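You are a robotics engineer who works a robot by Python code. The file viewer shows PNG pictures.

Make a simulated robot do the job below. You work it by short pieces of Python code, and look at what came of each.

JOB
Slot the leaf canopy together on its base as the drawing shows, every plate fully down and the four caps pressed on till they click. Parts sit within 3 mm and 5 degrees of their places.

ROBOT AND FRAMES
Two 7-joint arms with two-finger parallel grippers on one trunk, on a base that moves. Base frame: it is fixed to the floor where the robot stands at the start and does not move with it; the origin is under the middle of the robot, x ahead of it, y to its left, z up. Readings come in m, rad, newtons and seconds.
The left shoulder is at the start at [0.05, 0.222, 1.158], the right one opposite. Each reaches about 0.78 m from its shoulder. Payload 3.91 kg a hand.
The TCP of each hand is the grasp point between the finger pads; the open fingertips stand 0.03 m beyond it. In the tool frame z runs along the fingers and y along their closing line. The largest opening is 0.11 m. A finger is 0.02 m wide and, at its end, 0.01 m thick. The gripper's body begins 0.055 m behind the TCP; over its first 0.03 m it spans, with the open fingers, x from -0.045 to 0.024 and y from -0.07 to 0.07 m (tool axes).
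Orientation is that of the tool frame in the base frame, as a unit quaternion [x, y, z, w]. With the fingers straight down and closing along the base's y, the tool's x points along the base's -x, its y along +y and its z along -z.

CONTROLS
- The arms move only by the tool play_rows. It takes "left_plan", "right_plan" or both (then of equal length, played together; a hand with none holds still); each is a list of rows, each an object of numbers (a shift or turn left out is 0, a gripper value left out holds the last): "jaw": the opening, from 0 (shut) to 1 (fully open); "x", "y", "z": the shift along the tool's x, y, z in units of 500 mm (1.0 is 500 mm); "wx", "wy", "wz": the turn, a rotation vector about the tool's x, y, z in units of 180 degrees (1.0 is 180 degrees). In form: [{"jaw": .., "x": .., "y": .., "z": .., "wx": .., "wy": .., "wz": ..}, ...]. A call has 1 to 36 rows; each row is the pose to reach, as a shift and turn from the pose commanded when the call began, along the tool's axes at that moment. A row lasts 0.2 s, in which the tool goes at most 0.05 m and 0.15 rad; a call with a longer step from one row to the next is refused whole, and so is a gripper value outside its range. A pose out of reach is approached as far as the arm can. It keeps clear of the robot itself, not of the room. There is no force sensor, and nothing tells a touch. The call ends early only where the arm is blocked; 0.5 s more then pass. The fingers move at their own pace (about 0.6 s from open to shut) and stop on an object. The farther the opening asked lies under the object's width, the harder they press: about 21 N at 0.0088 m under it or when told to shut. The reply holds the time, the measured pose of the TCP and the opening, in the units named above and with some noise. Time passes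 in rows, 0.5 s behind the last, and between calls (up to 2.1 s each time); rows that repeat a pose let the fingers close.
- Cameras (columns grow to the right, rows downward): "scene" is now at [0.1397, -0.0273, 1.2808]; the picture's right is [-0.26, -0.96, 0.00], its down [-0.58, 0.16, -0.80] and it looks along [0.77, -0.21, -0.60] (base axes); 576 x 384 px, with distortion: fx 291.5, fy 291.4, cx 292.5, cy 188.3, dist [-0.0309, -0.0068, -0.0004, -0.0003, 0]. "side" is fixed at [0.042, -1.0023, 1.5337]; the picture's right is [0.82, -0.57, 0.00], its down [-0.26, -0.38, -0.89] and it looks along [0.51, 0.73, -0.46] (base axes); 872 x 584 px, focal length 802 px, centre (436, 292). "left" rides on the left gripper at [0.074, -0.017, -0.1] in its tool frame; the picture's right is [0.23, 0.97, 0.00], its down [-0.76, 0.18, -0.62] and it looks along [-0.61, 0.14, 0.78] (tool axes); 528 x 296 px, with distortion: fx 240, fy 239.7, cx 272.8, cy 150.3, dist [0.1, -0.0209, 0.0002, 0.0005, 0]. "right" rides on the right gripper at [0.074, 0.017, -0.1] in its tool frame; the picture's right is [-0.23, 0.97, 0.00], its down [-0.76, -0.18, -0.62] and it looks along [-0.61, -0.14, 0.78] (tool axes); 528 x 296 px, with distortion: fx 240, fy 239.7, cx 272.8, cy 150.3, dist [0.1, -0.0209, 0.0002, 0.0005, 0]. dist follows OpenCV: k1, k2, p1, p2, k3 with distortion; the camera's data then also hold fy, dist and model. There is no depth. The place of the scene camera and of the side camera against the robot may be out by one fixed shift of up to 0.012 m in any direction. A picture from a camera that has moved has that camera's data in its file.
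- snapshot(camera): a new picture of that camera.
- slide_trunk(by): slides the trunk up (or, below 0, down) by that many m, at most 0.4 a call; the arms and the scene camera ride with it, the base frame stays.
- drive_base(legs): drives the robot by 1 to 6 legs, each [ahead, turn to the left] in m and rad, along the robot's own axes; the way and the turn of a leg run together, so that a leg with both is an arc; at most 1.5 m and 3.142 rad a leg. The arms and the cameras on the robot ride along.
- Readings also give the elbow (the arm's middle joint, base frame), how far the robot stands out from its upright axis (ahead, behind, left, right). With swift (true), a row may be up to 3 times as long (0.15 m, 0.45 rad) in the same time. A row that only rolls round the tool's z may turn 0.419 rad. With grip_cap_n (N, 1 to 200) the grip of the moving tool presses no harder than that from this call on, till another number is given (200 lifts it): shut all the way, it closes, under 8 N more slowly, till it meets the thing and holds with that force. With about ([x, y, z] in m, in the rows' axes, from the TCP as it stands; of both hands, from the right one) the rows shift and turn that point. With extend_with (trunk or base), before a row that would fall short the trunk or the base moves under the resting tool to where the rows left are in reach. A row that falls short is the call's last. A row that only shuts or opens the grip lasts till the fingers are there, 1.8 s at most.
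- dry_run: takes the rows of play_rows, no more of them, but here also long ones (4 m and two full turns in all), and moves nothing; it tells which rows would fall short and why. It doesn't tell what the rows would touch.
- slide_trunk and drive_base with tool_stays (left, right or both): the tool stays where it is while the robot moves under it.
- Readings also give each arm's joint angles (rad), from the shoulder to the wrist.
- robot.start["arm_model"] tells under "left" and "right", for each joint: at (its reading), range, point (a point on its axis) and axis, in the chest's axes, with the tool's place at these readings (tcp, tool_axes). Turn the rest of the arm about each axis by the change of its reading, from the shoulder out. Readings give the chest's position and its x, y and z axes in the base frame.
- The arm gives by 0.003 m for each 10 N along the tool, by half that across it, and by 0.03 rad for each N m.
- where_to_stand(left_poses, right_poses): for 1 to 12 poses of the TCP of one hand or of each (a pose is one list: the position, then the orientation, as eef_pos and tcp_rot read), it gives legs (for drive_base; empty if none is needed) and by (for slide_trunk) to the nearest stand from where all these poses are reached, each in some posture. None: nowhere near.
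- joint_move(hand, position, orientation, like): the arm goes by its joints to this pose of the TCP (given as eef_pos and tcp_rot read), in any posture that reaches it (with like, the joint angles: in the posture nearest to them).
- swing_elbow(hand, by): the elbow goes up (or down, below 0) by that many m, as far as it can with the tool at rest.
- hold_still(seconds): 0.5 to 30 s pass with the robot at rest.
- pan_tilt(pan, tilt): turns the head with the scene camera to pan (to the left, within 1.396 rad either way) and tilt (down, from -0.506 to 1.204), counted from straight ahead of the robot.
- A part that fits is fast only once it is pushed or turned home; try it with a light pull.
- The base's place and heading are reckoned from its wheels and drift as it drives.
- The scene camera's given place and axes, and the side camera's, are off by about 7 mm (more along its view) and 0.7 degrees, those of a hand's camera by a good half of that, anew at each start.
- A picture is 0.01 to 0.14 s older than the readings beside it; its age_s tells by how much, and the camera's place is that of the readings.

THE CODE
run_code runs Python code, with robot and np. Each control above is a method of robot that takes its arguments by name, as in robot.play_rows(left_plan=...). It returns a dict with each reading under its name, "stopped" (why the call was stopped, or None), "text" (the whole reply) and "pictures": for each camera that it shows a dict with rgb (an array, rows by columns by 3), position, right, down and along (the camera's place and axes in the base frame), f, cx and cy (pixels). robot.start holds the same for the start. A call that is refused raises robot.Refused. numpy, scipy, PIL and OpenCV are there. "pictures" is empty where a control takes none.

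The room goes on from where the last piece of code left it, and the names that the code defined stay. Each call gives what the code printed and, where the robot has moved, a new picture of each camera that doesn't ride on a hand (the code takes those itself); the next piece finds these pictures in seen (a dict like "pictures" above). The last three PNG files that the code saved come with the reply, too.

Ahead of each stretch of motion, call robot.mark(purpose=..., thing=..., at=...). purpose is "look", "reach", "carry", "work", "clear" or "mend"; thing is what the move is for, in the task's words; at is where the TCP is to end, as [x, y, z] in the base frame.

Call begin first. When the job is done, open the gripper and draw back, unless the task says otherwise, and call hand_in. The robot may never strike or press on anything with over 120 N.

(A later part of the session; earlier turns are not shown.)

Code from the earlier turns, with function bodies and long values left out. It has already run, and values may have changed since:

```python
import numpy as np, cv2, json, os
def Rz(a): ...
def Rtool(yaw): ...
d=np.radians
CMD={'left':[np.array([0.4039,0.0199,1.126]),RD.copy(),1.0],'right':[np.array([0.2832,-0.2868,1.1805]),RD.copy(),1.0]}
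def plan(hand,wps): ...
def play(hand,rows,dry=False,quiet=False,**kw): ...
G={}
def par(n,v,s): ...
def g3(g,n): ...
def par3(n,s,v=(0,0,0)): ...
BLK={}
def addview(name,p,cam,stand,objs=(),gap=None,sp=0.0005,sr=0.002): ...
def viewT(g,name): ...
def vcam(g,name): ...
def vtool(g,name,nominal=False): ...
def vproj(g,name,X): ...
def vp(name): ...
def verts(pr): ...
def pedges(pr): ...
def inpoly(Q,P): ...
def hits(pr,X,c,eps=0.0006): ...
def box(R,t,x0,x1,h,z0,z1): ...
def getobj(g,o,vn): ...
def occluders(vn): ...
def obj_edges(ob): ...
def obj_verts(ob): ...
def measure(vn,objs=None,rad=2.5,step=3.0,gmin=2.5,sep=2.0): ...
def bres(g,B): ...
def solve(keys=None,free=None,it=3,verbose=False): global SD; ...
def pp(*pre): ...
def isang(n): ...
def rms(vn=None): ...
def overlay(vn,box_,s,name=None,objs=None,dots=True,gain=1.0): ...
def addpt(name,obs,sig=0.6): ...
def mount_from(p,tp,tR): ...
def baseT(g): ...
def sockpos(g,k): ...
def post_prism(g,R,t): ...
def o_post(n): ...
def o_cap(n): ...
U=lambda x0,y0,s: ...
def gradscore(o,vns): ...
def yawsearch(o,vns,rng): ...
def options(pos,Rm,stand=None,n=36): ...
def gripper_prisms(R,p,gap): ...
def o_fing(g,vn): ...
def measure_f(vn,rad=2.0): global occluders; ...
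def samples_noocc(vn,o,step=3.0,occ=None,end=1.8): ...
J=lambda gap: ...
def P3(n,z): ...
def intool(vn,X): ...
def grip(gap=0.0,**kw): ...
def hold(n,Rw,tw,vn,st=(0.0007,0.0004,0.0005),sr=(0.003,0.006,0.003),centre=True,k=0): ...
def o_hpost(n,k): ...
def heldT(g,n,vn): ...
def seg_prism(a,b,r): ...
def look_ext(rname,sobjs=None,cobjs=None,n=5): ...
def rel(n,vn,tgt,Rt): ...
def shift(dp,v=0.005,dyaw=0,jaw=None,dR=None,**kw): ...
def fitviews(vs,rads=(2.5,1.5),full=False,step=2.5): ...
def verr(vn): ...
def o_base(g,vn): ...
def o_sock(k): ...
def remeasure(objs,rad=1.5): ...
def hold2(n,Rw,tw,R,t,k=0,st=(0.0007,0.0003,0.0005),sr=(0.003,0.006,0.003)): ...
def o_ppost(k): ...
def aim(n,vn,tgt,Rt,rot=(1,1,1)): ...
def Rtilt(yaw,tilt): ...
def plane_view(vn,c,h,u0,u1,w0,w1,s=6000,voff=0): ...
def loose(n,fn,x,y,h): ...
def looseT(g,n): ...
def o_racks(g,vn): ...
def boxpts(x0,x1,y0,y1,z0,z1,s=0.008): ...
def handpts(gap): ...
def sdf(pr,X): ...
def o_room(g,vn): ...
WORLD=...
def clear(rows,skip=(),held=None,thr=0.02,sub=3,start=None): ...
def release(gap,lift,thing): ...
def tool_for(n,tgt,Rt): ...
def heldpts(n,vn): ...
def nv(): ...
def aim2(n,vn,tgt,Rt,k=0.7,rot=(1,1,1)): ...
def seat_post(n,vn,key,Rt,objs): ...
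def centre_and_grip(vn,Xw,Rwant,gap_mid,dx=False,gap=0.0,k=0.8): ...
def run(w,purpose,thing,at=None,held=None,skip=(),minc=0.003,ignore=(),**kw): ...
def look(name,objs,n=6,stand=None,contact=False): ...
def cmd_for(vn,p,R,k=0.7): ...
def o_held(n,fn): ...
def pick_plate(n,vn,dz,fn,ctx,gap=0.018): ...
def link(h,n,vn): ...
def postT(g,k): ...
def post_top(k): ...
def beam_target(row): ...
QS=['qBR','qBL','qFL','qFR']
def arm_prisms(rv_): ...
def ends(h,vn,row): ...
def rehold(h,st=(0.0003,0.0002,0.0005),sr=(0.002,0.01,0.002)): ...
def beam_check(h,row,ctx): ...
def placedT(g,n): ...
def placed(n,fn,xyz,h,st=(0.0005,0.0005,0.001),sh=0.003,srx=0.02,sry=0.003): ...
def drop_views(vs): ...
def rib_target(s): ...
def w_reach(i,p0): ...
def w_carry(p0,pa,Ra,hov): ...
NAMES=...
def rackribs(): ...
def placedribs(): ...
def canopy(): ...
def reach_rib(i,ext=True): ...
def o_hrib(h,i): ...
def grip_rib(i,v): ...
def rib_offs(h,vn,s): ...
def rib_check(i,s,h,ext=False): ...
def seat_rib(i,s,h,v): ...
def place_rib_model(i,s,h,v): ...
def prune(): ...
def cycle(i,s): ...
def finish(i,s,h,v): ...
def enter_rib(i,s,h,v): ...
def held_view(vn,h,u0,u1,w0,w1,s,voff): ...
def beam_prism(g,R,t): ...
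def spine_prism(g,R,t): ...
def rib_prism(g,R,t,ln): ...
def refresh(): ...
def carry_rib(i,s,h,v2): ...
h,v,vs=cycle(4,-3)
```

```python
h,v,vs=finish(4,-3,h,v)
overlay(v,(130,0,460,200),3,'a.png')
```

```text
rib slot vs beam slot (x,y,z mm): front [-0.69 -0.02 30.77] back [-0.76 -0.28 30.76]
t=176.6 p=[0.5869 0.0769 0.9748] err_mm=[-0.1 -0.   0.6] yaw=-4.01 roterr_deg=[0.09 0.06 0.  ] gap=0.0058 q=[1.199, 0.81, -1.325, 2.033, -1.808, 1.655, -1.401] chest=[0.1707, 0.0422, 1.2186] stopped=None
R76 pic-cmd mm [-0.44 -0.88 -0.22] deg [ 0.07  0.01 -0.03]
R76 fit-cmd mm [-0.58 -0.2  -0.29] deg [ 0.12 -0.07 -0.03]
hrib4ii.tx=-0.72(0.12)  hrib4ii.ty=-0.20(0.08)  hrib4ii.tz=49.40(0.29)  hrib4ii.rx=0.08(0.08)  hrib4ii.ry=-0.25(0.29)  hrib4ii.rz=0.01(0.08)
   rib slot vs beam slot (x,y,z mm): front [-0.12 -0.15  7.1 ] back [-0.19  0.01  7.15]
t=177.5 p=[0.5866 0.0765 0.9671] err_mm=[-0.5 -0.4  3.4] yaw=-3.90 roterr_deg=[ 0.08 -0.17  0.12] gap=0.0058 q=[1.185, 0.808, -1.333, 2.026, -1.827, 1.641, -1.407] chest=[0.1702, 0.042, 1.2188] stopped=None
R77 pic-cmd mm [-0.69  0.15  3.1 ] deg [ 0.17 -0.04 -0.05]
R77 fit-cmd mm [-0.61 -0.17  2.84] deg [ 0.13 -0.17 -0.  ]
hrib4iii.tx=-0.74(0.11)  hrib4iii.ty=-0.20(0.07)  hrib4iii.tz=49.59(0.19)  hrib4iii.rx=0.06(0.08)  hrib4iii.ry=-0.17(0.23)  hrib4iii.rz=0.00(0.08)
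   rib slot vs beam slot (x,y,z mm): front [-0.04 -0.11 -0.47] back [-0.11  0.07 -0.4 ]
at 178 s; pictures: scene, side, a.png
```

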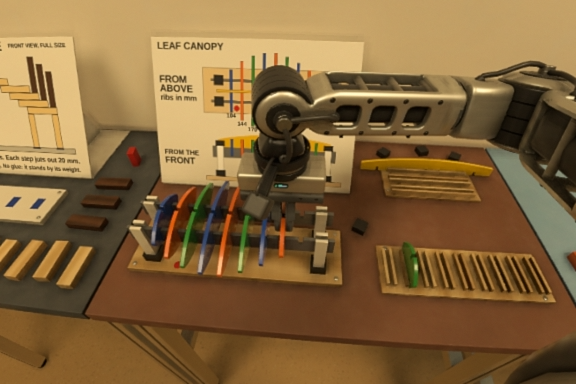

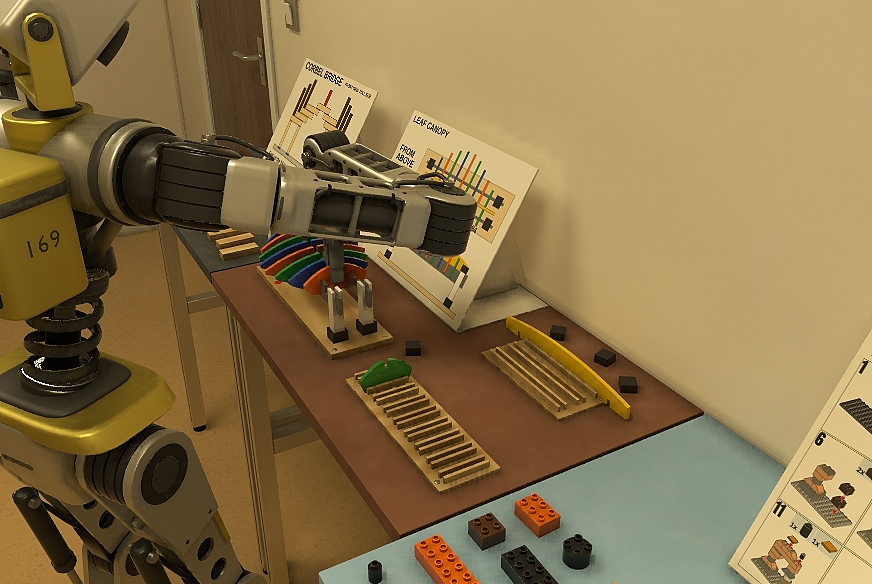

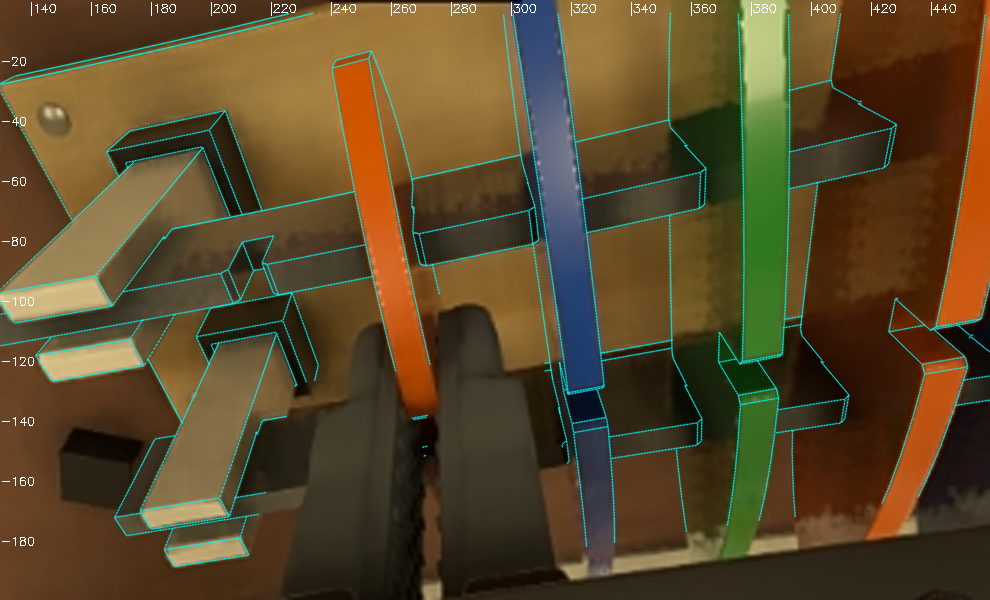

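```python
release(0.016,0.0025,NAMES[4])
h,v,vs=cycle(1,-4)
overlay(v,(0,0,528,296),2,'a.png')
```

```text
t=178.3 p=[0.5861 0.0771 0.966 ] err_mm=[-1.   0.2 -0.2] yaw=-3.90 roterr_deg=[ 0.08 -0.17  0.12] gap=0.0158 q=[1.183, 0.81, -1.333, 2.028, -1.827, 1.641, -1.405] chest=[0.1707, 0.0422, 1.2186] stopped=None
clearance mm (row of 11): hand-pr1 4.7(1), hand-pr2 5.5(0), hand-rib1 6.9(10), hand-racks 11.5(10), hand-pF 12.7(0), hand-pB 13.0(0)
t=180.9 p=[ 0.5521 -0.1367  0.9017] err_mm=[-0.8 -0.7 -0.5] yaw=-5.27 roterr_deg=[-0.22  0.12 -0.08] gap=0.0196 q=[0.859, 1.585, -1.421, 2.34, -1.976, 1.175, -1.721] chest=[0.1707, 0.0422, 1.2186] stopped=None
R78 pic-cmd mm [-0.97  0.24 -1.01] deg [-0.12  0.19 -0.22]
R78 fit-cmd mm [-1.2  -0.99 -0.5 ] deg [-0.02  0.1  -0.03]
rib1.x=552.92(0.02)  rib1.y=-135.87(0.03)  rib1.h=-5.20(0.03)  rib1.rx=0.16(0.05)
rib in tool [-1.18  1.27 47.49]
t=182.1 p=[ 0.5514 -0.1362  0.9021] err_mm=[-1.6 -1.1 -0.1] yaw=-5.16 roterr_deg=[-0.22  0.12  0.04] gap=0.0055 q=[0.86, 1.58, -1.419, 2.34, -1.976, 1.178, -1.717] chest=[0.1707, 0.0422, 1.2186] stopped=None
hrib1 in hand [-1.18  1.27 47.49] [-0.19 -0.1  -0.03]
R79 pic-cmd mm [-2.44 -0.97 -1.15] deg [-0.06  0.12 -0.21]
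R79 fit-cmd mm [-1.49 -0.56 -0.63] deg [-0.09  0.08 -0.05]
hrib1.tx=-1.51(0.17)  hrib1.ty=-0.18(0.10)  hrib1.tz=47.35(0.35)  hrib1.rx=0.02(0.13)  hrib1.ry=-0.07(0.10)  hrib1.rz=0.02(0.09)
clearance mm (row of 10): held-racks 0.0(0), held-pB 6.5(9), held-pF 6.7(9), held-table 10.0(0), hand-pr1 13.4(9), hand-racks 15.4(0), held-qFR 19.4(9), held-qBR 19.6(9)
t=184.5 p=[0.583  0.0492 0.9966] err_mm=[-0.1  0.2 -0.1] yaw=-4.24 roterr_deg=[-0.17  0.05 -0.05] gap=0.0055 q=[1.203, 0.904, -1.269, 2.122, -1.759, 1.695, -1.403] chest=[0.1712, 0.0418, 1.2213] stopped=None
R80 pic-cmd mm [0.67 0.86 0.17] deg [-0.06  0.05 -0.16]
R80 fit-cmd mm [-0.38  0.04  0.06] deg [-0.18  0.01 -0.13]
hrib1i.tx=-1.47(0.12)  hrib1i.ty=-0.21(0.07)  hrib1i.tz=47.20(0.16)  hrib1i.rx=0.06(0.09)  hrib1i.ry=-0.09(0.11)  hrib1i.rz=-0.04(0.10)
pF.tx=-26.02(0.09)  pF.ty=-0.66(0.09)  pF.tz=52.52(0.11)  pF.h=-89.98(0.04)  pF.rx=0.34(0.11)  pF.ry=0.08(0.03)
pB.tx=26.09(0.12)  pB.ty=0.26(0.10)  pB.tz=52.49(0.12)  pB.h=-90.04(0.05)  pB.rx=0.61(0.16)  pB.ry=-0.05(0.03)
   rib slot vs beam slot (x,y,z mm): front [-0.65 -0.12 32.32] back [-0.57 -0.26 32.1 ]
hrib1i:0.19 pF:0.10 pB:0.09
at 184 s; pictures: scene, side, a.png
```

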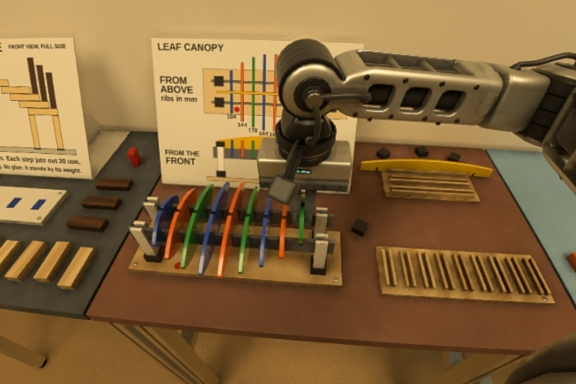

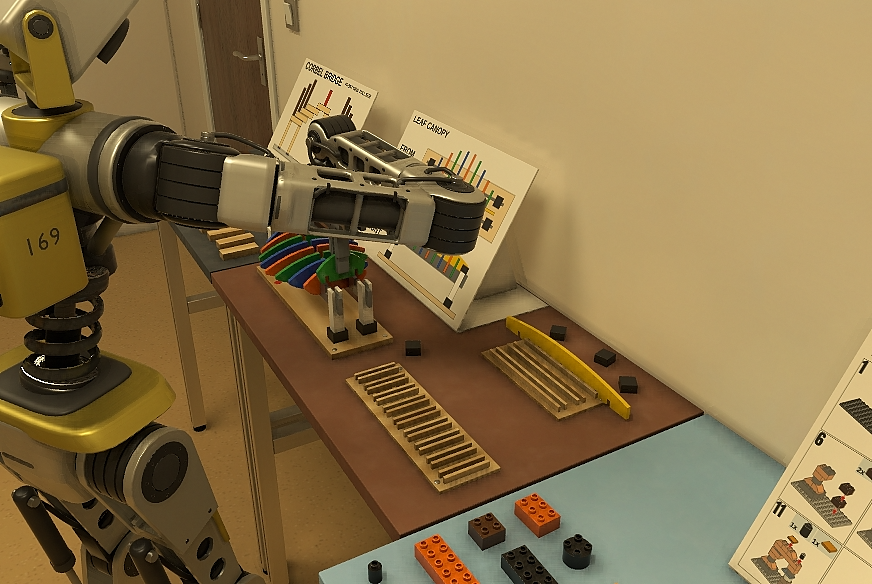

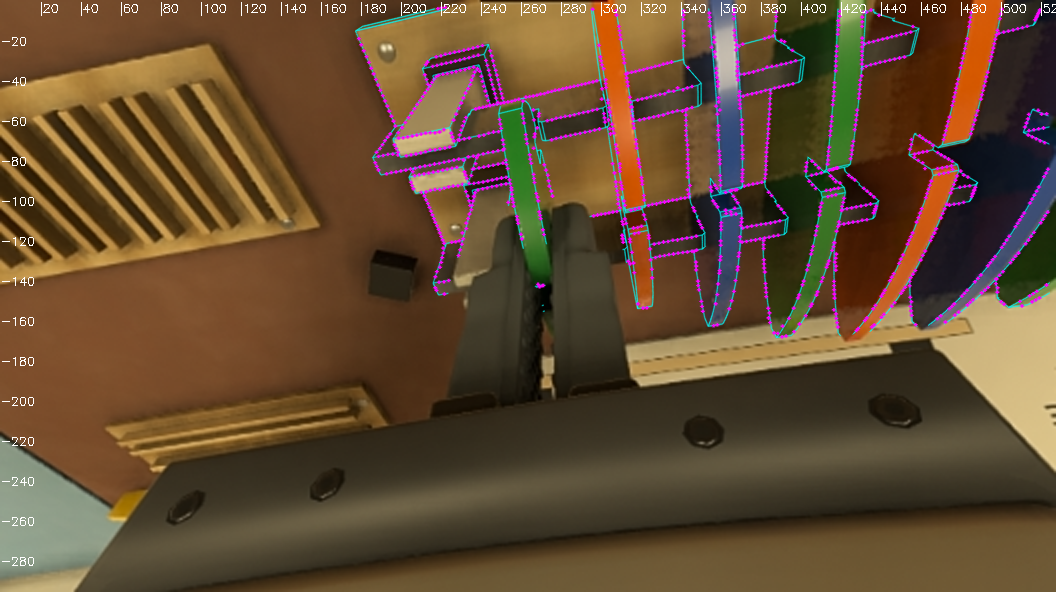

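```python
h,v,vs=finish(1,-4,h,v)
overlay(v,(130,0,460,200),3,'a.png')
pp('spine.'); pp('cap')
```

```text
rib slot vs beam slot (x,y,z mm): front [-0.65 -0.12 32.32] back [-0.57 -0.26 32.1 ]
t=185.9 p=[0.5837 0.0486 0.9715] err_mm=[ 0.1 -0.4 -0.5] yaw=-3.78 roterr_deg=[0.1  0.03 0.21] gap=0.0055 q=[1.15, 0.909, -1.299, 2.11, -1.82, 1.635, -1.428] chest=[0.1711, 0.0417, 1.2213] stopped=None
R81 pic-cmd mm [-1.   -0.64 -0.6 ] deg [ 0.21  0.05 -0.02]
R81 fit-cmd mm [-0.29 -0.17 -0.25] deg [0.14 0.02 0.13]
hrib1ii.tx=-1.55(0.18)  hrib1ii.ty=-0.24(0.09)  hrib1ii.tz=47.37(0.36)  hrib1ii.rx=0.03(0.09)  hrib1ii.ry=-0.07(0.33)  hrib1ii.rz=-0.02(0.10)
   rib slot vs beam slot (x,y,z mm): front [-0.   -0.17  7.16] back [0.08 0.09 6.89]
t=186.7 p=[0.5834 0.0501 0.9641] err_mm=[-0.2  1.1  2.6] yaw=-3.78 roterr_deg=[0.21 0.02 0.21] gap=0.0055 q=[1.134, 0.911, -1.309, 2.105, -1.841, 1.618, -1.433] chest=[0.1707, 0.0418, 1.2214] stopped=None
R82 pic-cmd mm [-1.03 -0.42  1.15] deg [0.23 0.   0.04]
R82 fit-cmd mm [-0.37 -0.18  2.67] deg [ 0.18 -0.05  0.09]
hrib1iii.tx=-1.63(0.18)  hrib1iii.ty=-0.21(0.08)  hrib1iii.tz=47.33(0.20)  hrib1iii.rx=-0.00(0.10)  hrib1iii.ry=-0.36(0.27)  hrib1iii.rz=0.02(0.10)
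   rib slot vs beam slot (x,y,z mm): front [-0.1  -0.12 -0.54] back [-0.02  0.06 -0.5 ]
spine.x=802.80  spine.y=-249.76  spine.h=-95.22  spine.rx=0.73
cap.w=12.11  cap.H=14.02  cap0.x=644.29  cap0.y=-69.23  cap0.h=-32.16  cap1.x=869.32  cap1.y=-167.45  cap1.h=-51.47  cap2.x=877.82  cap2.y=-267.11  cap2.h=10.91  cap3.x=851.56  cap3.y=-340.67  cap3.h=-38.99
at 187 s; pictures: scene, side, a.png
```

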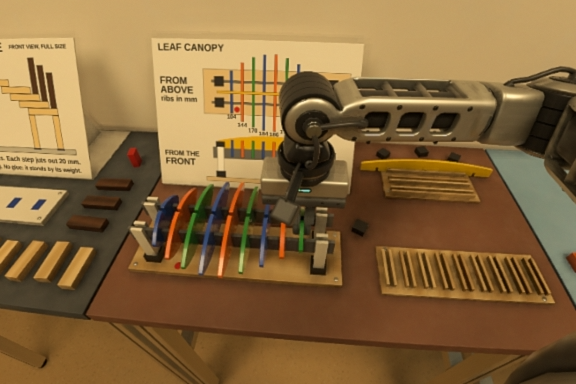

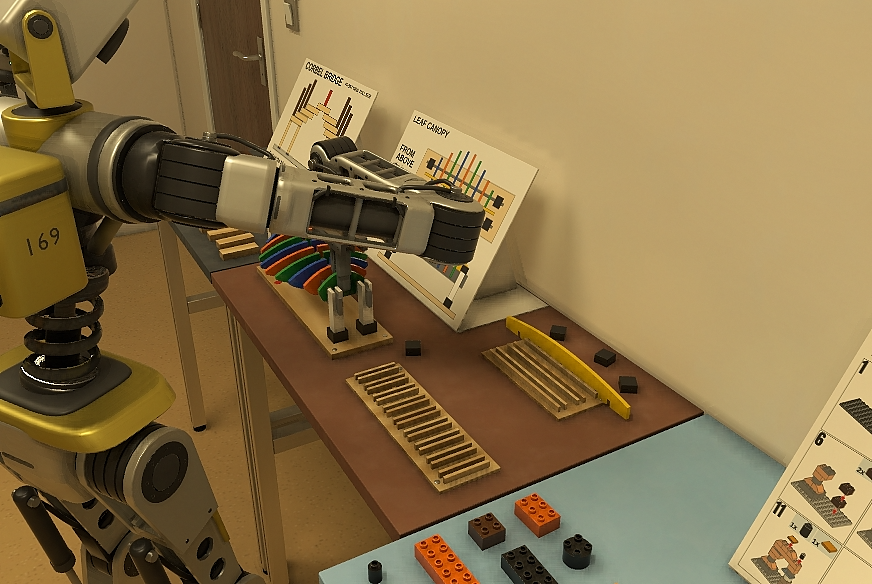

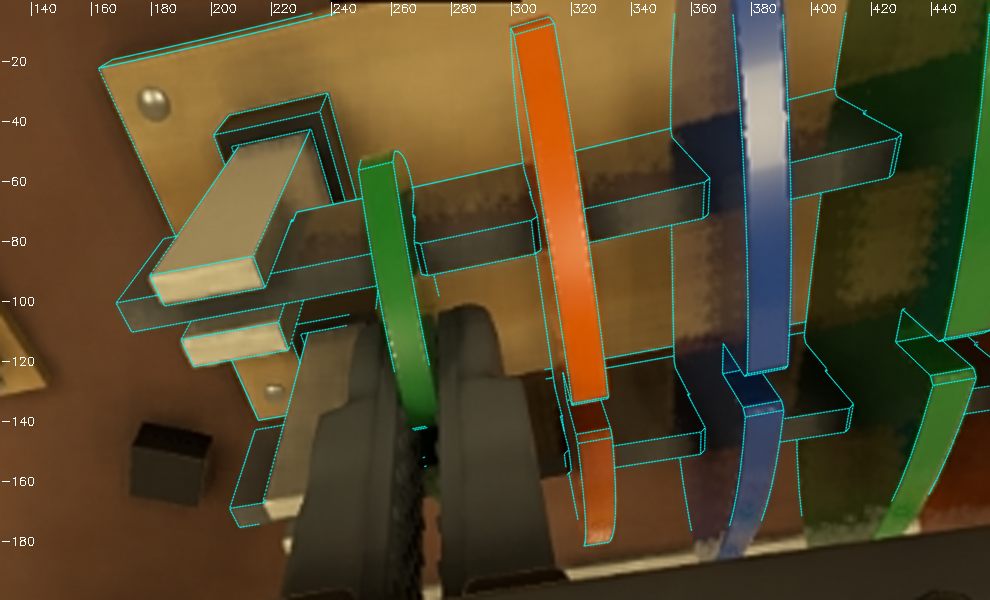

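```python
pp('sp.'); pp('rib.'); pp('rack'); print(G['zt'])
print([k for k in BLK if k[1]=='spine'])
SDZ=0.055
Rw,tw=looseT(G,'spine'); pg=tw+Rw@[0,0,SDZ]; Rg=Rtool(G['spine.h']); print(pg)
p0,R0,j0=CMD['right']
save=list(CMD['right']); CMD['right']=[p0+[0,0,0.0025],R0,J(0.016)]
w=[dict(p=[p0[0],p0[1],1.018],v=0.03,r=0.02),dict(p=[0.66,-0.12,1.015],R=Rtool(d(-55)),jaw=J(0.02),r=0.06),dict(p=pg+[0,0,0.055],R=Rg,r=0.022),dict(p=pg,v=0.02)]
rows=plan('right',w); clear(rows); CMD['right']=save
print(play('right',rows,dry=True))
options(pg,Rg)
```

```text
sp.L=149.92  sp.H=36.41  sp.e=20.19  sp.d=9.17
rib.H=46.11  rib.e=22.08  rib.b=16.10  rib.n=12.06  rib.d=11.76  rib.f=32.65  rib.p=1998.97  rib.q=2023.53  rib.da=-0.22
rack.z=5.31
0.8489168939696029
[('R3', 'spine'), ('R4', 'spine'), ('R26', 'spine'), ('R31', 'spine'), ('S0', 'spine'), ('R2', 'spine'), ('C2', 'spine'), ('R14', 'spine'), ('C0', 'spine'), ('R21', 'spine')]
[ 0.8021 -0.2497  0.9092]
clearance mm (row of 18): hand-pr1 4.3(0), hand-pr0 4.8(0), hand-spine 6.6(17), hand-qFR 8.8(0), hand-qBR 9.8(0), hand-pF 11.6(0), hand-pB 13.9(0), hand-racks 18.4(17)
every row is in reach
    [ 0.5   0.71  0.25  1.16 -2.66  1.87 -1.45] elbow [ 0.17 -0.42 -0.18] 0.14
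    [ 0.54  0.62  0.37  1.16 -2.84  1.91 -1.55] elbow [ 0.19 -0.4  -0.19] 0.02
    [ 1.89  1.17 -2.53  1.16 -1.14  1.03 -1.17] elbow [ 0.18 -0.49  0.02] 0.03
    [ 1.71  1.23 -2.22  1.16 -1.3   1.12 -1.13] elbow [ 0.16 -0.5   0.  ] 0.35
    [ 1.43  1.27 -1.81  1.16 -1.46  1.22 -1.11] elbow [ 0.15 -0.5  -0.02] 0.76
    [ 1.11  1.28 -1.35  1.16 -1.6   1.31 -1.11] elbow [ 0.15 -0.5  -0.04] 0.69
    [ 0.83  1.24 -0.94  1.16 -1.75  1.41 -1.12] elbow [ 0.14 -0.5  -0.07] 0.6
    [ 0.65  1.17 -0.62  1.16 -1.89  1.51 -1.14] elbow [ 0.14 -0.49 -0.09] 0.5
    [ 0.54  1.09 -0.38  1.16 -2.03  1.6  -1.18] elbow [ 0.14 -0.48 -0.11] 0.41
    [ 0.49  1.   -0.19  1.16 -2.18  1.68 -1.23] elbow [ 0.14 -0.47 -0.14] 0.33
    [ 0.47  0.9  -0.03  1.16 -2.33  1.75 -1.29] elbow [ 0.15 -0.46 -0.16] 0.25
    [ 0.48  0.81  0.12  1.16 -2.5   1.82 -1.37] elbow [ 0.16 -0.44 -0.17] 0.19
    [-1.11  2.43 -0.25  1.16 -0.08  0.75 -1.67] elbow [ 0.26 -0.42  0.08] 0.04
    [-1.09  2.34 -0.12  1.16 -0.33  0.77 -1.54] elbow [ 0.24 -0.44  0.08] 0.06
    [-1.08  2.24  0.02  1.16 -0.56  0.81 -1.41] elbow [ 0.22 -0.45  0.07] 0.07
    [-1.1   2.15  0.18  1.16 -0.77  0.87 -1.31] elbow [ 0.21 -0.47  0.06] 0.05
    [-1.15  2.06  0.37  1.16 -0.97  0.94 -1.23] elbow [ 0.19 -0.48  0.04] 0.0
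at 187 s; pictures: scene, side
```

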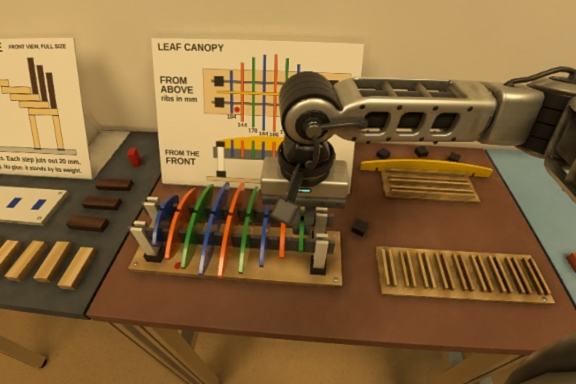

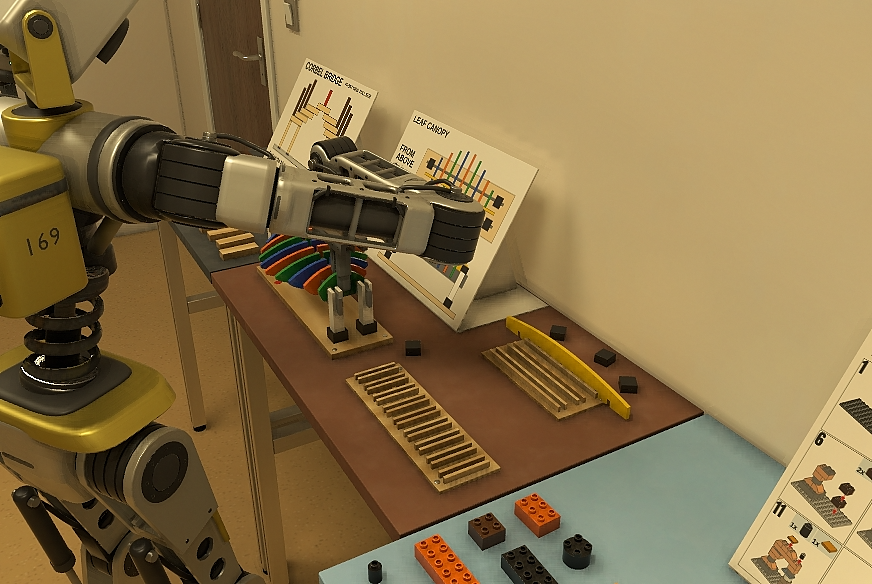

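```python
SDZ=0.0542
Rw,tw=looseT(G,'spine'); pg=tw+Rw@[0,0,SDZ]; Rg=Rtool(G['spine.h'])
release(0.016,0.0025,NAMES[1]); refresh(); prune()
p0=CMD['right'][0]
w=[dict(p=[p0[0],p0[1],1.018],v=0.03,r=0.02),dict(p=[0.66,-0.12,1.015],R=Rtool(d(-55)),jaw=J(0.02),r=0.06),dict(p=pg+[0,0,0.055],R=Rg,r=0.022),dict(p=pg,v=0.02)]
run(w,'reach','yellow spine',minc=0.0025)
v=nv(); look(v,['spine','racks','cap1','cap2','cap3']); vs=[v]+look_ext(v,canopy()+['spine','cap0','cap1','cap2','cap3'],canopy()+['spine','cap0'])
fr=['pF','pB']+placedribs()+QS+['spine']
for rad in (2.5,1.5):
    for x in vs: measure(x,rad=rad,step=2.5)
    solve([k for k in BLK if k[0] in vs or k[1] in fr],free=lambda m:m.split('.')[0] in vs+fr,it=2)
verr(v); pp('spine.'); print('spine in tool',np.round(intool(v,looseT(G,'spine')[1])*1000,2))
overlay(v,(0,0,528,296),2,'a.png'); overlay(vs[1],(240,215,400,345),6,'b.png',dots=False)
```

```text
t=187.5 p=[0.583  0.0485 0.9638] err_mm=[-0.6 -0.5 -0.2] yaw=-3.90 roterr_deg=[-0.02 -0.08  0.1 ] gap=0.0156 q=[1.134, 0.908, -1.311, 2.105, -1.841, 1.623, -1.429] chest=[0.1712, 0.0417, 1.2212] stopped=None
clearance mm (row of 18): hand-pr1 4.3(0), hand-pr0 4.8(0), hand-spine 6.6(17), hand-qFR 8.8(0), hand-qBR 9.8(0), hand-pF 11.6(0), hand-pB 13.9(0), hand-racks 17.6(17)
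t=191.6 p=[ 0.8006 -0.2516  0.9075] err_mm=[-1.5 -1.9 -0.9] yaw=-94.94 roterr_deg=[0.25 0.07 0.28] gap=0.0197 q=[1.026, 1.269, -1.253, 1.161, -1.628, 1.323, -1.121] chest=[0.1708, 0.0423, 1.2191] stopped=None
R83 pic-cmd mm [-0.37 -1.68 -1.5 ] deg [0.25 0.08 0.16]
R83 fit-cmd mm [-0.84 -0.75 -1.06] deg [ 0.05 -0.21  0.15]
spine.x=802.67(0.03)  spine.y=-249.70(0.06)  spine.h=-95.21(0.01)  spine.rx=0.49(0.05)
spine in tool [ 0.81  1.14 53.14]
at 192 s; pictures: scene, side, a.png, b.png
```

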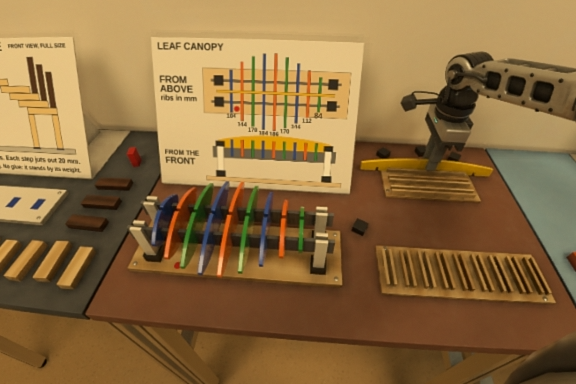

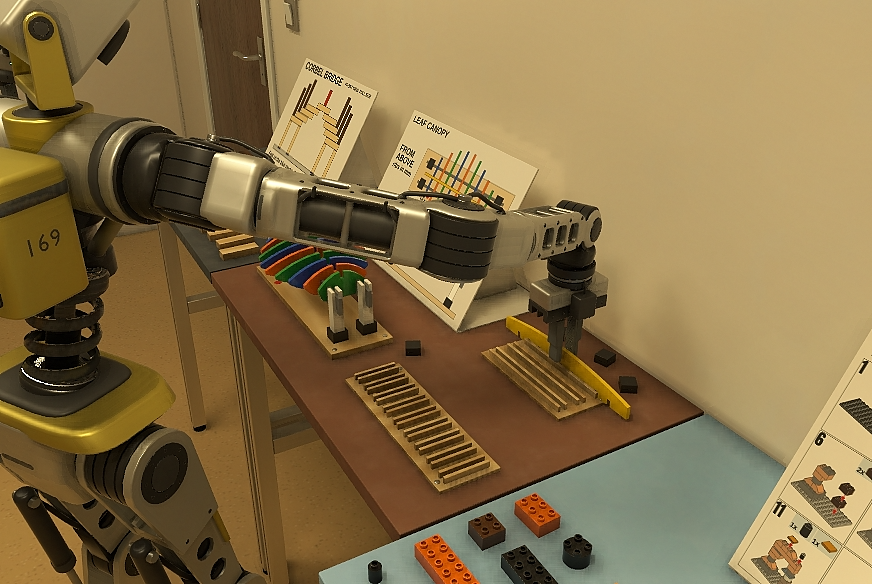

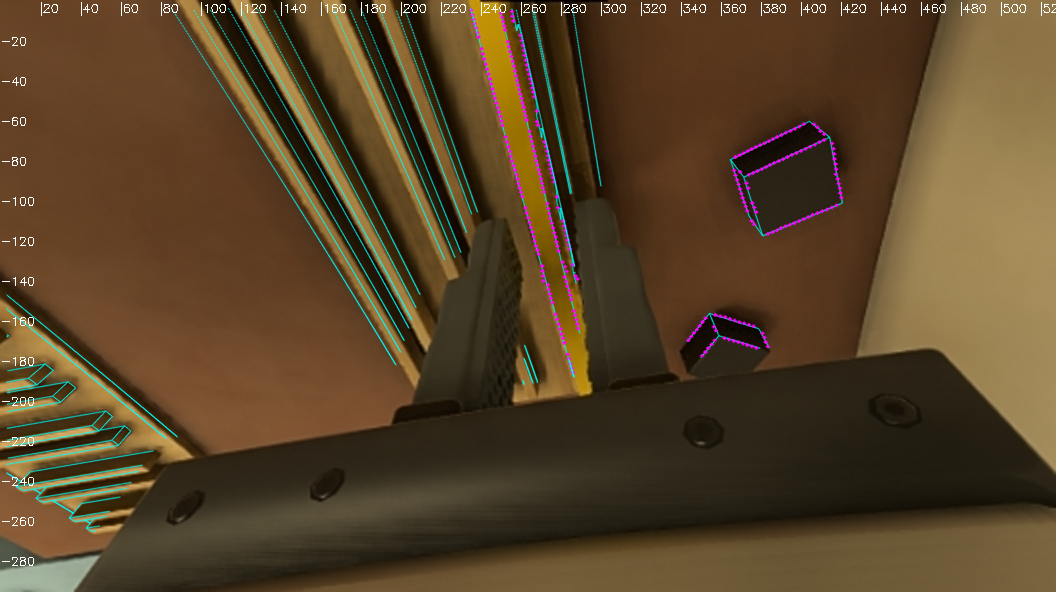

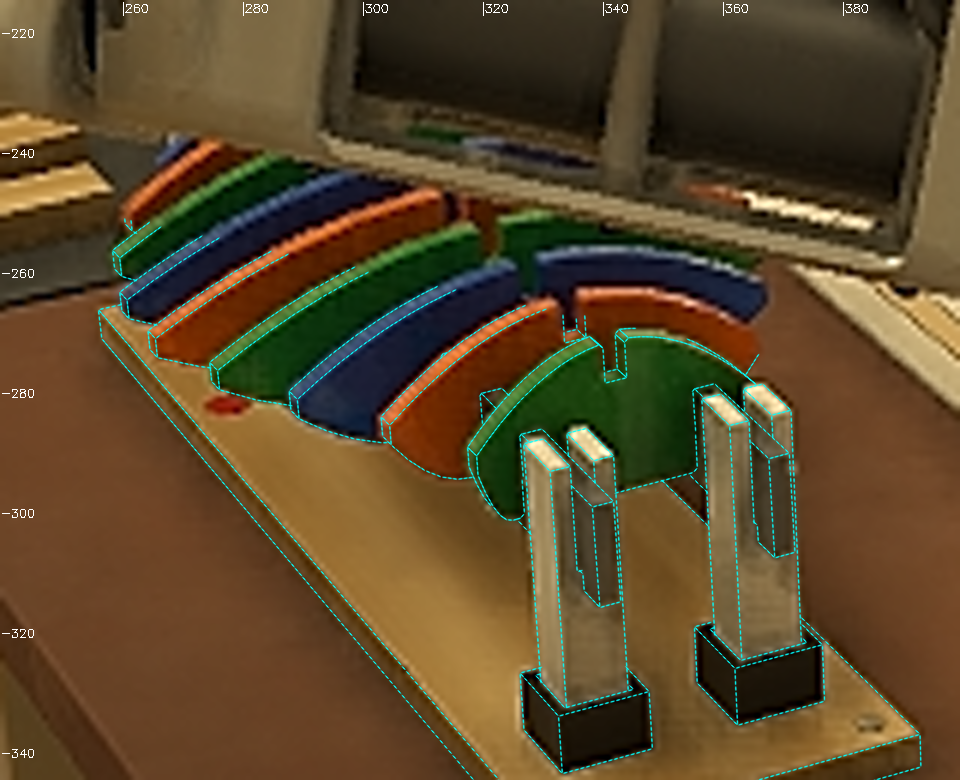

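```python
n='spine'; h='hspine'; Rw,tw=looseT(G,n); R,t=vtool(G,v); e=R.T@(tw+Rw@[0,0,0.03]-t); p,Rc,j=CMD['right']; print(e)
dq=R@[0.8*e[0],0.8*e[1],e[2]-(SDZ-0.03)]; q=p+dq
play('right',[(q,Rc,J(0.014)),(q,Rc,0.0),(q,Rc,0.0)])
hold2(h,Rw,tw,R,t+dq,st=(0.001,0.0003,0.001),sr=(0.003,0.006,0.002)); par(h+'.ty',-0.00018,0.0003); o_held(h,spine_prism); WORLD.remove(n)
v2=nv(); look(v2,[h,'cap1','cap2','cap3','racks']); link(h,n,v2); vs2=[v2]+look_ext(v2,[h]+canopy(),[h]+canopy())
fr=['pF','pB']+placedribs()+QS+['spine','cap2','cap3']
for rad in (2.5,1.5):
    for x in vs2: measure(x,rad=rad,step=2.5)
    solve([k for k in BLK if k[0] in vs2+vs or k[1] in fr],free=lambda m:m.split('.')[0] in vs+vs2+fr+[h],it=2)
verr(v2); verr(v); pp(h+'.'); pp('spine.'); pp('cap')
for n_ in placedribs(): pp(n_+'.')
overlay(v2,(130,0,460,200),3,'a.png'); overlay(vs2[1],(480,290,660,430),6,'b.png',dots=False); overlay(vs2[2],(120,170,350,290),4.5,'c.png',dots=False)
```

```text
[0.0008 0.001  0.0231]
t=192.4 p=[ 0.8018 -0.2504  0.9087] err_mm=[-1.2 -1.3 -0.8] yaw=-94.94 roterr_deg=[0.25 0.07 0.28] gap=0.0056 q=[1.031, 1.265, -1.251, 1.154, -1.632, 1.328, -1.122] chest=[0.1709, 0.0423, 1.2191] stopped=None
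hspine in hand [ 0.13  0.35 54.2 ] [-0.29 -0.07  0.13]
R84 pic-cmd mm [-0.33 -0.11 -1.27] deg [0.11 0.11 0.11]
R84 fit-cmd mm [ 0.04 -0.6  -1.04] deg [0.06 0.05 0.15]
R83 fit-cmd mm [-0.85 -0.75 -1.06] deg [ 0.06 -0.23  0.14]
hspine.tx=0.21(0.20)  hspine.ty=-0.37(0.05)  hspine.tz=53.84(0.19)  hspine.rx=0.50(0.08)  hspine.ry=-0.07(0.07)  hspine.rz=0.03(0.05)
spine.x=802.66(0.03)  spine.y=-249.66(0.06)  spine.h=-95.20(0.01)  spine.rx=0.47(0.05)
cap.w=12.11  cap.H=14.02  cap0.x=644.29  cap0.y=-69.23  cap0.h=-32.16  cap1.x=869.32  cap1.y=-167.45  cap1.h=-51.47  cap2.x=877.84(0.02)  cap2.y=-267.13(0.02)  cap2.h=10.74(0.12)  cap3.x=851.54(0.04)  cap3.y=-340.68(0.04)  cap3.h=-38.79(0.24)
pr8.tx=-0.06(0.43)  pr8.ty=112.51(0.32)  pr8.tz=56.27(0.64)  pr8.h=1.50(0.35)  pr8.rx=0.38(0.67)  pr8.ry=-0.05(0.33)
pr7.tx=0.22(0.34)  pr7.ty=83.88(0.25)  pr7.tz=56.92(0.49)  pr7.h=0.66(0.17)  pr7.rx=0.41(0.26)  pr7.ry=-0.02(0.29)
pr6.tx=0.38(0.23)  pr6.ty=56.34(0.19)  pr6.tz=56.51(0.38)  pr6.h=1.08(0.12)  pr6.rx=0.46(0.23)  pr6.ry=0.07(0.26)
pr5.tx=-0.08(0.21)  pr5.ty=27.85(0.16)  pr5.tz=56.81(0.36)  pr5.h=0.98(0.10)  pr5.rx=0.38(0.19)  pr5.ry=-0.13(0.25)
pr4.tx=-0.09(0.23)  pr4.ty=-0.15(0.16)  pr4.tz=56.55(0.33)  pr4.h=1.01(0.10)  pr4.rx=0.20(0.22)  pr4.ry=-0.02(0.25)
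pr3.tx=-0.09(0.22)  pr3.ty=-28.13(0.16)  pr3.tz=56.44(0.29)  pr3.h=1.35(0.12)  pr3.rx=-0.08(0.24)  pr3.ry=0.18(0.25)
pr2.tx=-0.14(0.20)  pr2.ty=-56.16(0.19)  pr2.tz=56.61(0.24)  pr2.h=1.36(0.16)  pr2.rx=-0.06(0.32)  pr2.ry=0.03(0.26)
pr1.tx=0.12(0.21)  pr1.ty=-83.95(0.31)  pr1.tz=56.75(0.27)  pr1.h=1.01(0.25)  pr1.rx=0.51(0.53)  pr1.ry=0.05(0.28)
pr0.tx=0.20(0.28)  pr0.ty=-112.19(0.33)  pr0.tz=56.58(0.23)  pr0.h=1.35(0.44)  pr0.rx=0.02(0.55)  pr0.ry=-0.25(0.29)
at 192 s; pictures: scene, side, a.png, b.png, c.png
```

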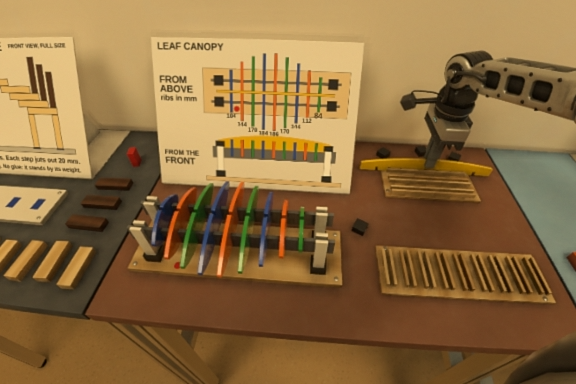

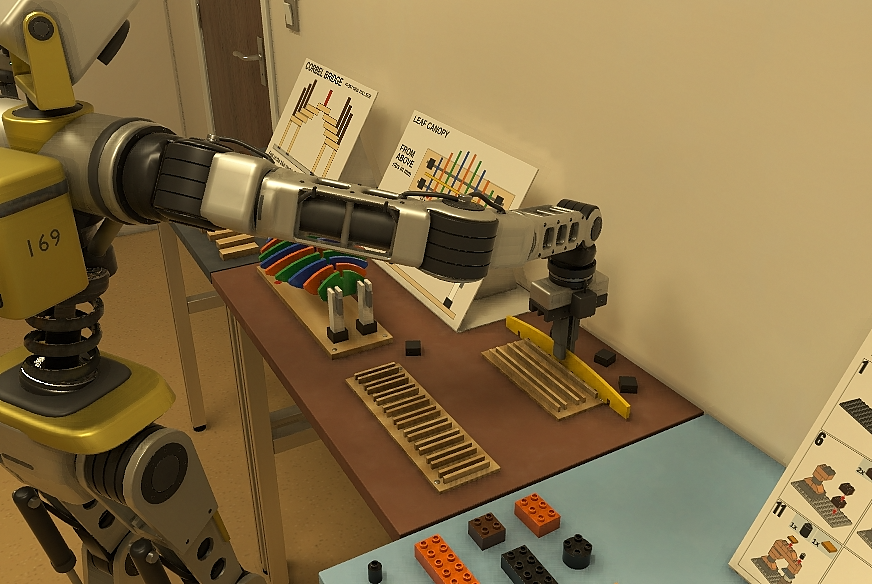

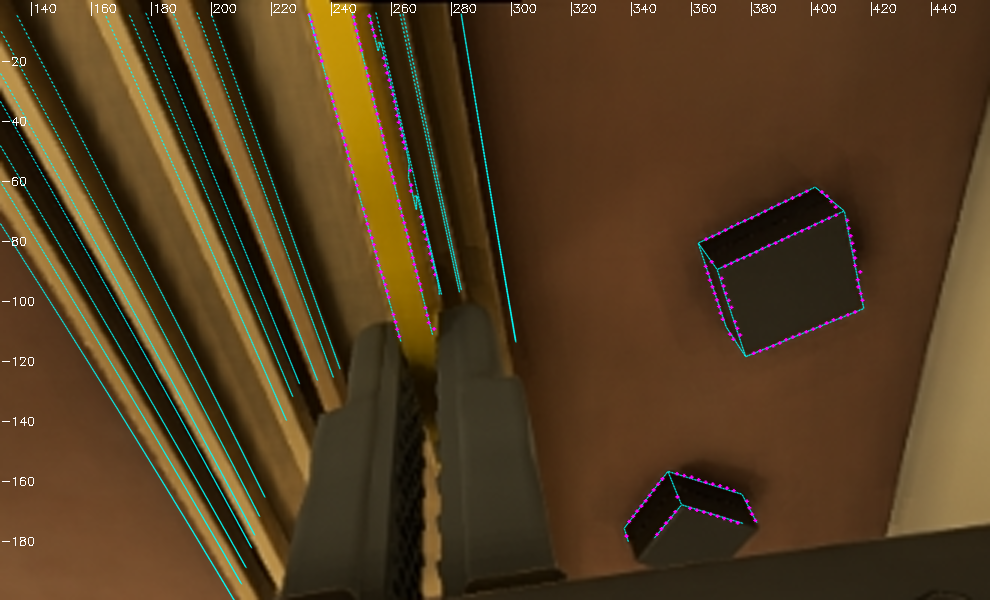

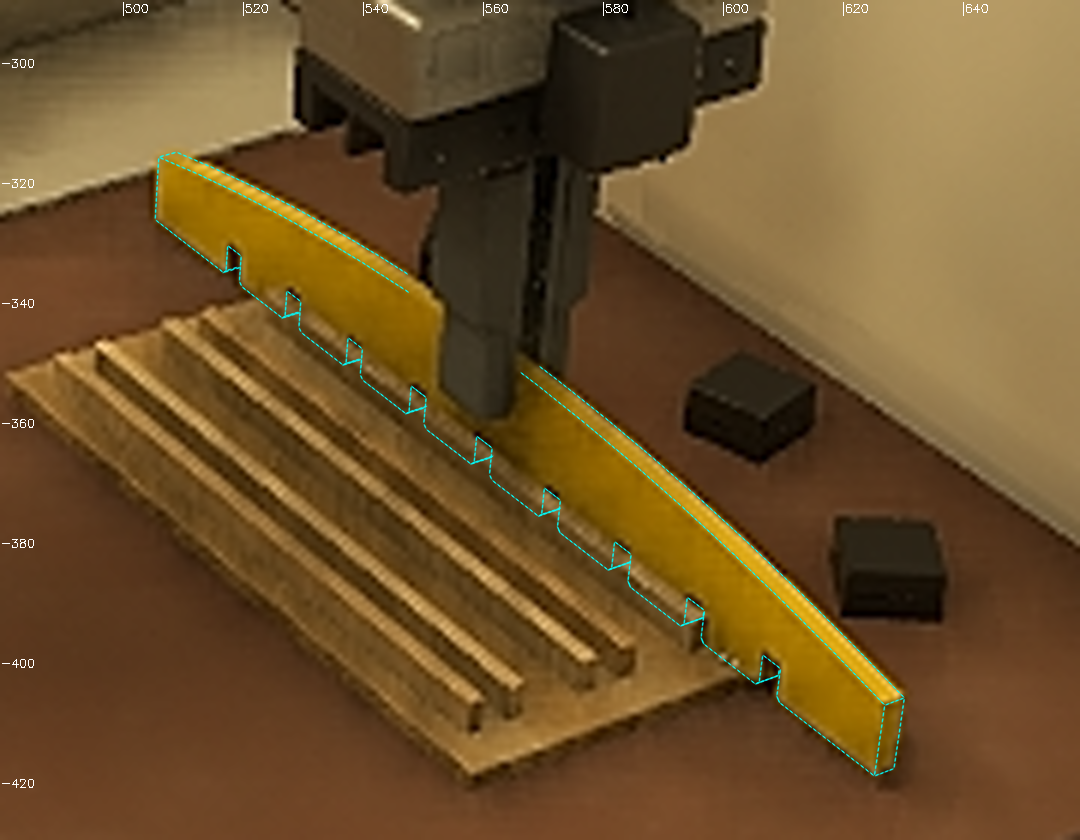

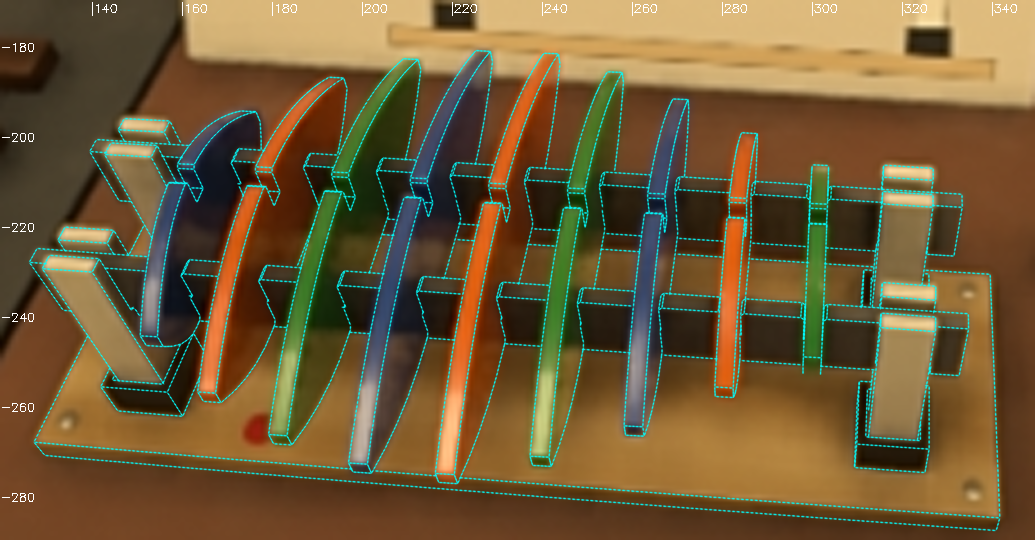

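```python
def notch(s):
    R,t=placedT(G,f'pr{s+4}'); return t+R@[0,0,G['rib.H']-G['rib.n']], t+R@[0,0,G['rib.H']]
def spine_target():
    S_=np.arange(-4,5); N=np.array([(notch(s)[0]*0.3+notch(s)[1]*0.7) for s in S_]); F=np.array([notch(s)[0][2] for s in S_])
    c=N.mean(0); dirv=np.linalg.lstsq(np.c_[S_,np.ones(9)],N,rcond=None)[0][0]; hh=np.arctan2(-dirv[1],-dirv[0])
    return np.r_[c[:2],F.mean()-G['sp.d']],Rz(hh)
def spine_offs(h,vn):
    R,t=heldT(G,h,vn); out=[]
    for s in range(4,-5,-1):
        a,b=notch(s); X=t+R@[-s*G['pitch'],0,G['sp.d']]; P_=np.r_[(0.3*a+0.7*b)[:2],a[2]]; out.append(Rz(G['base.h']).T@(X-P_))
    out=np.array(out); print('spine slot vs rib notch, left to right (mm)\n',np.round(out.T*1000,2)); return out
c,Rt=spine_target(); print(c,np.degrees(np.arctan2(Rt[1,0],Rt[0,0])))
h2=rehold(h,st=(0.0004,0.0003,0.0005),sr=(0.005,0.004,0.002)); o_held(h2,spine_prism); par(h2+'.ty',-0.00018,0.0002); par(h2+'.rx',0.002,0.004)
pa,Ra=tool_for(h2,c,Rt); print(pa)
p0=CMD['right'][0]
w=[dict(p=p0+[0,0,0.045],v=0.02,r=0.02),dict(p=[0.66,-0.20,1.035],R=Ra,r=0.05),dict(p=[0.60,0.0,1.048],r=0.05),dict(p=[pa[0],pa[1],1.048],r=0.012),dict(p=pa+[0,0,0.029],v=0.012)]
rows=plan('right',w); clear(rows,held=(heldpts(h2,v2),0.006),thr=0.04); print(play('right',rows,dry=True)); options(pa,Ra)
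```

```text
[0.595  0.1603 0.9418] -95.2028216820454
[0.5951 0.16   0.9956]
clearance mm (row of 17): held-racks 0.5(0), held-pr7 7.7(16), held-pr5 7.8(16), held-pr1 8.0(16), held-pr2 8.0(16), held-pr6 8.1(16), held-pr4 8.1(16), held-pr3 8.2(16), held-pr0 8.3(16), held-pr8 8.4(16), held-table 9.8(0), held-board 17.7(3), hand-racks 21.8(0), held-qBR 25.2(16), held-qFR 25.6(16), hand-board 25.6(6), held-qFL 25.6(16), held-qBL 25.7(16), hand-pr4 31.7(16), hand-table 33.8(0), held-pB 33.9(16), held-pF 34.0(16), hand-pr5 34.9(16), hand-pr3 35.0(16), held-cap3 37.2(0), held-cap1 38.7(0)
every row is in reach
    [ 2.18  0.22 -2.48  1.77 -0.96  0.84  0.03] elbow [ 0.3  -0.28  0.15] 0.09
    [ 2.08  0.32 -2.34  1.77 -1.12  0.95  0.12] elbow [ 0.31 -0.3   0.13] 0.23
    [ 1.97  0.41 -2.19  1.77 -1.26  1.08  0.18] elbow [ 0.31 -0.32  0.1 ] 0.38
    [ 1.85  0.47 -2.02  1.77 -1.38  1.21  0.22] elbow [ 0.31 -0.34  0.07] 0.55
    [ 1.71  0.52 -1.84  1.77 -1.5   1.35  0.24] elbow [ 0.32 -0.35  0.03] 0.66
    [ 1.55  0.54 -1.65  1.77 -1.6   1.49  0.24] elbow [ 0.31 -0.36 -0.01] 0.52
    [ 1.4   0.54 -1.46  1.77 -1.71  1.62  0.23] elbow [ 0.31 -0.36 -0.04] 0.38
    [ 1.25  0.51 -1.27  1.77 -1.82  1.76  0.2 ] elbow [ 0.31 -0.35 -0.08] 0.25
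    [ 1.11  0.46 -1.09  1.77 -1.94  1.89  0.16] elbow [ 0.3  -0.34 -0.11] 0.12
at 192 s; pictures: scene, side
```

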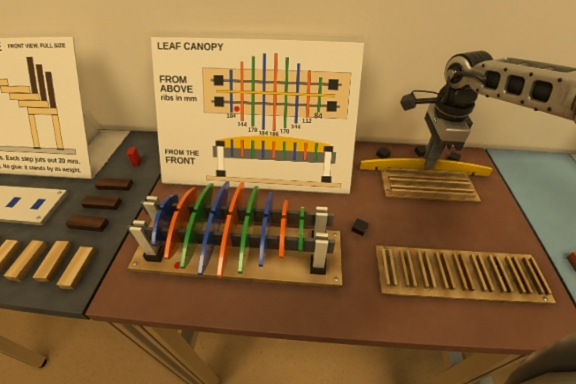

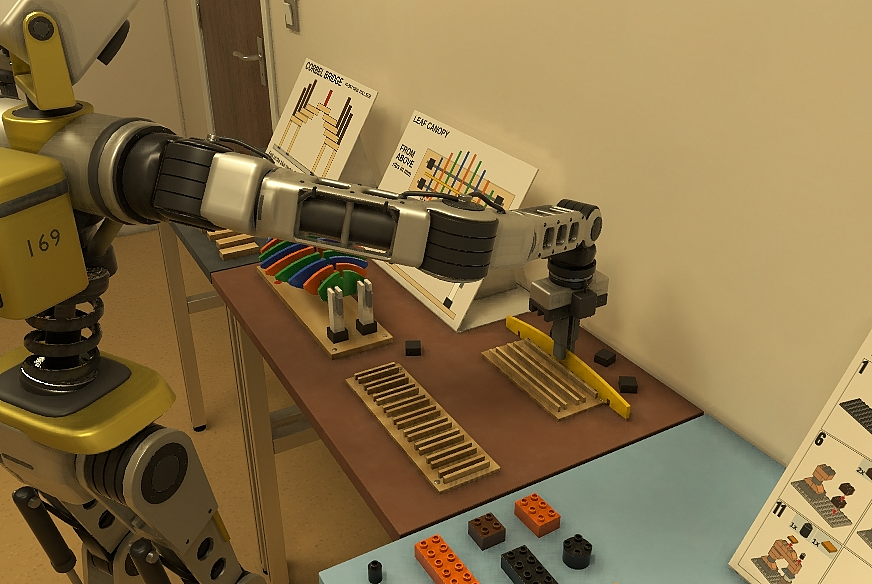

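```python
w=[dict(p=p0+[0,0,0.045],v=0.02,r=0.02),dict(p=[0.66,-0.20,1.035],R=Ra,v=0.04,r=0.05),dict(p=[0.60,0.0,1.048],v=0.04,r=0.05),dict(p=[pa[0],pa[1],1.048],v=0.04,r=0.012),dict(p=pa+[0,0,0.030],v=0.012)]
run(w,'carry','yellow spine',pa,held=(heldpts(h2,v2),0.006),ignore=('racks','table'))
v=nv(); ctx=canopy(); look(v,[h2]+ctx); vs=[v]+look_ext(v,[h2]+ctx,[h2]+ctx)
fr=['pF','pB']+placedribs()+QS
for rad in (2.5,2.0,1.5):
    for x in vs: measure(x,rad=rad,step=2.0)
    solve([k for k in BLK if k[0] in vs or k[1] in fr],free=lambda m:m.split('.')[0] in vs+fr+[h2] or m in('sp.d',),it=2)
verr(v); pp(h2+'.'); pp('sp.'); spine_offs(h2,v)
overlay(v,(0,0,528,296),2,'a.png'); overlay(vs[1],(240,195,400,325),6,'b.png',dots=False); overlay(vs[2],(110,160,350,290),4.5,'c.png',dots=False)
```

```text
clearance mm (row of 19): held-racks 0.5(0), held-pr7 8.7(18), held-pr5 8.8(18), held-pr1 8.9(18), held-pr2 9.0(18), held-pr4 9.1(18), held-pr6 9.1(18), held-pr3 9.2(18), held-pr0 9.2(18), held-pr8 9.4(18), held-table 9.6(0), held-board 17.9(4)
t=196.7 p=[0.5945 0.1593 1.0253] err_mm=[-0.6 -0.7 -0.3] yaw=-95.11 roterr_deg=[0.18 0.03 0.07] gap=0.0056 q=[1.36, 0.531, -1.318, 1.784, -1.723, 1.745, 0.225] chest=[0.1709, 0.0426, 1.2188] stopped=None
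R85 pic-cmd mm [ 0.38 -0.52  0.33] deg [0.21 0.   0.02]
R85 fit-cmd mm [ 0.73 -0.12 -0.28] deg [0.32 0.01 0.11]
hspinei.tx=0.32(0.17)  hspinei.ty=-0.05(0.05)  hspinei.tz=54.07(0.14)  hspinei.rx=-0.09(0.08)  hspinei.ry=-0.15(0.08)  hspinei.rz=0.05(0.04)
sp.L=149.92  sp.H=36.41  sp.e=20.19  sp.d=10.26(0.32)
spine slot vs rib notch, left to right (mm)
 [[ 0.84  0.64  0.58  0.86  0.93  0.84  0.95  0.76  1.05]
 [-0.14  0.54  0.14  0.42  0.39  0.31  0.28  0.23  0.36]
 [31.37 30.55 30.91 30.72 30.68 30.68 30.29 30.28 30.07]]
at 197 s; pictures: scene, side, a.png, b.png, c.png
```

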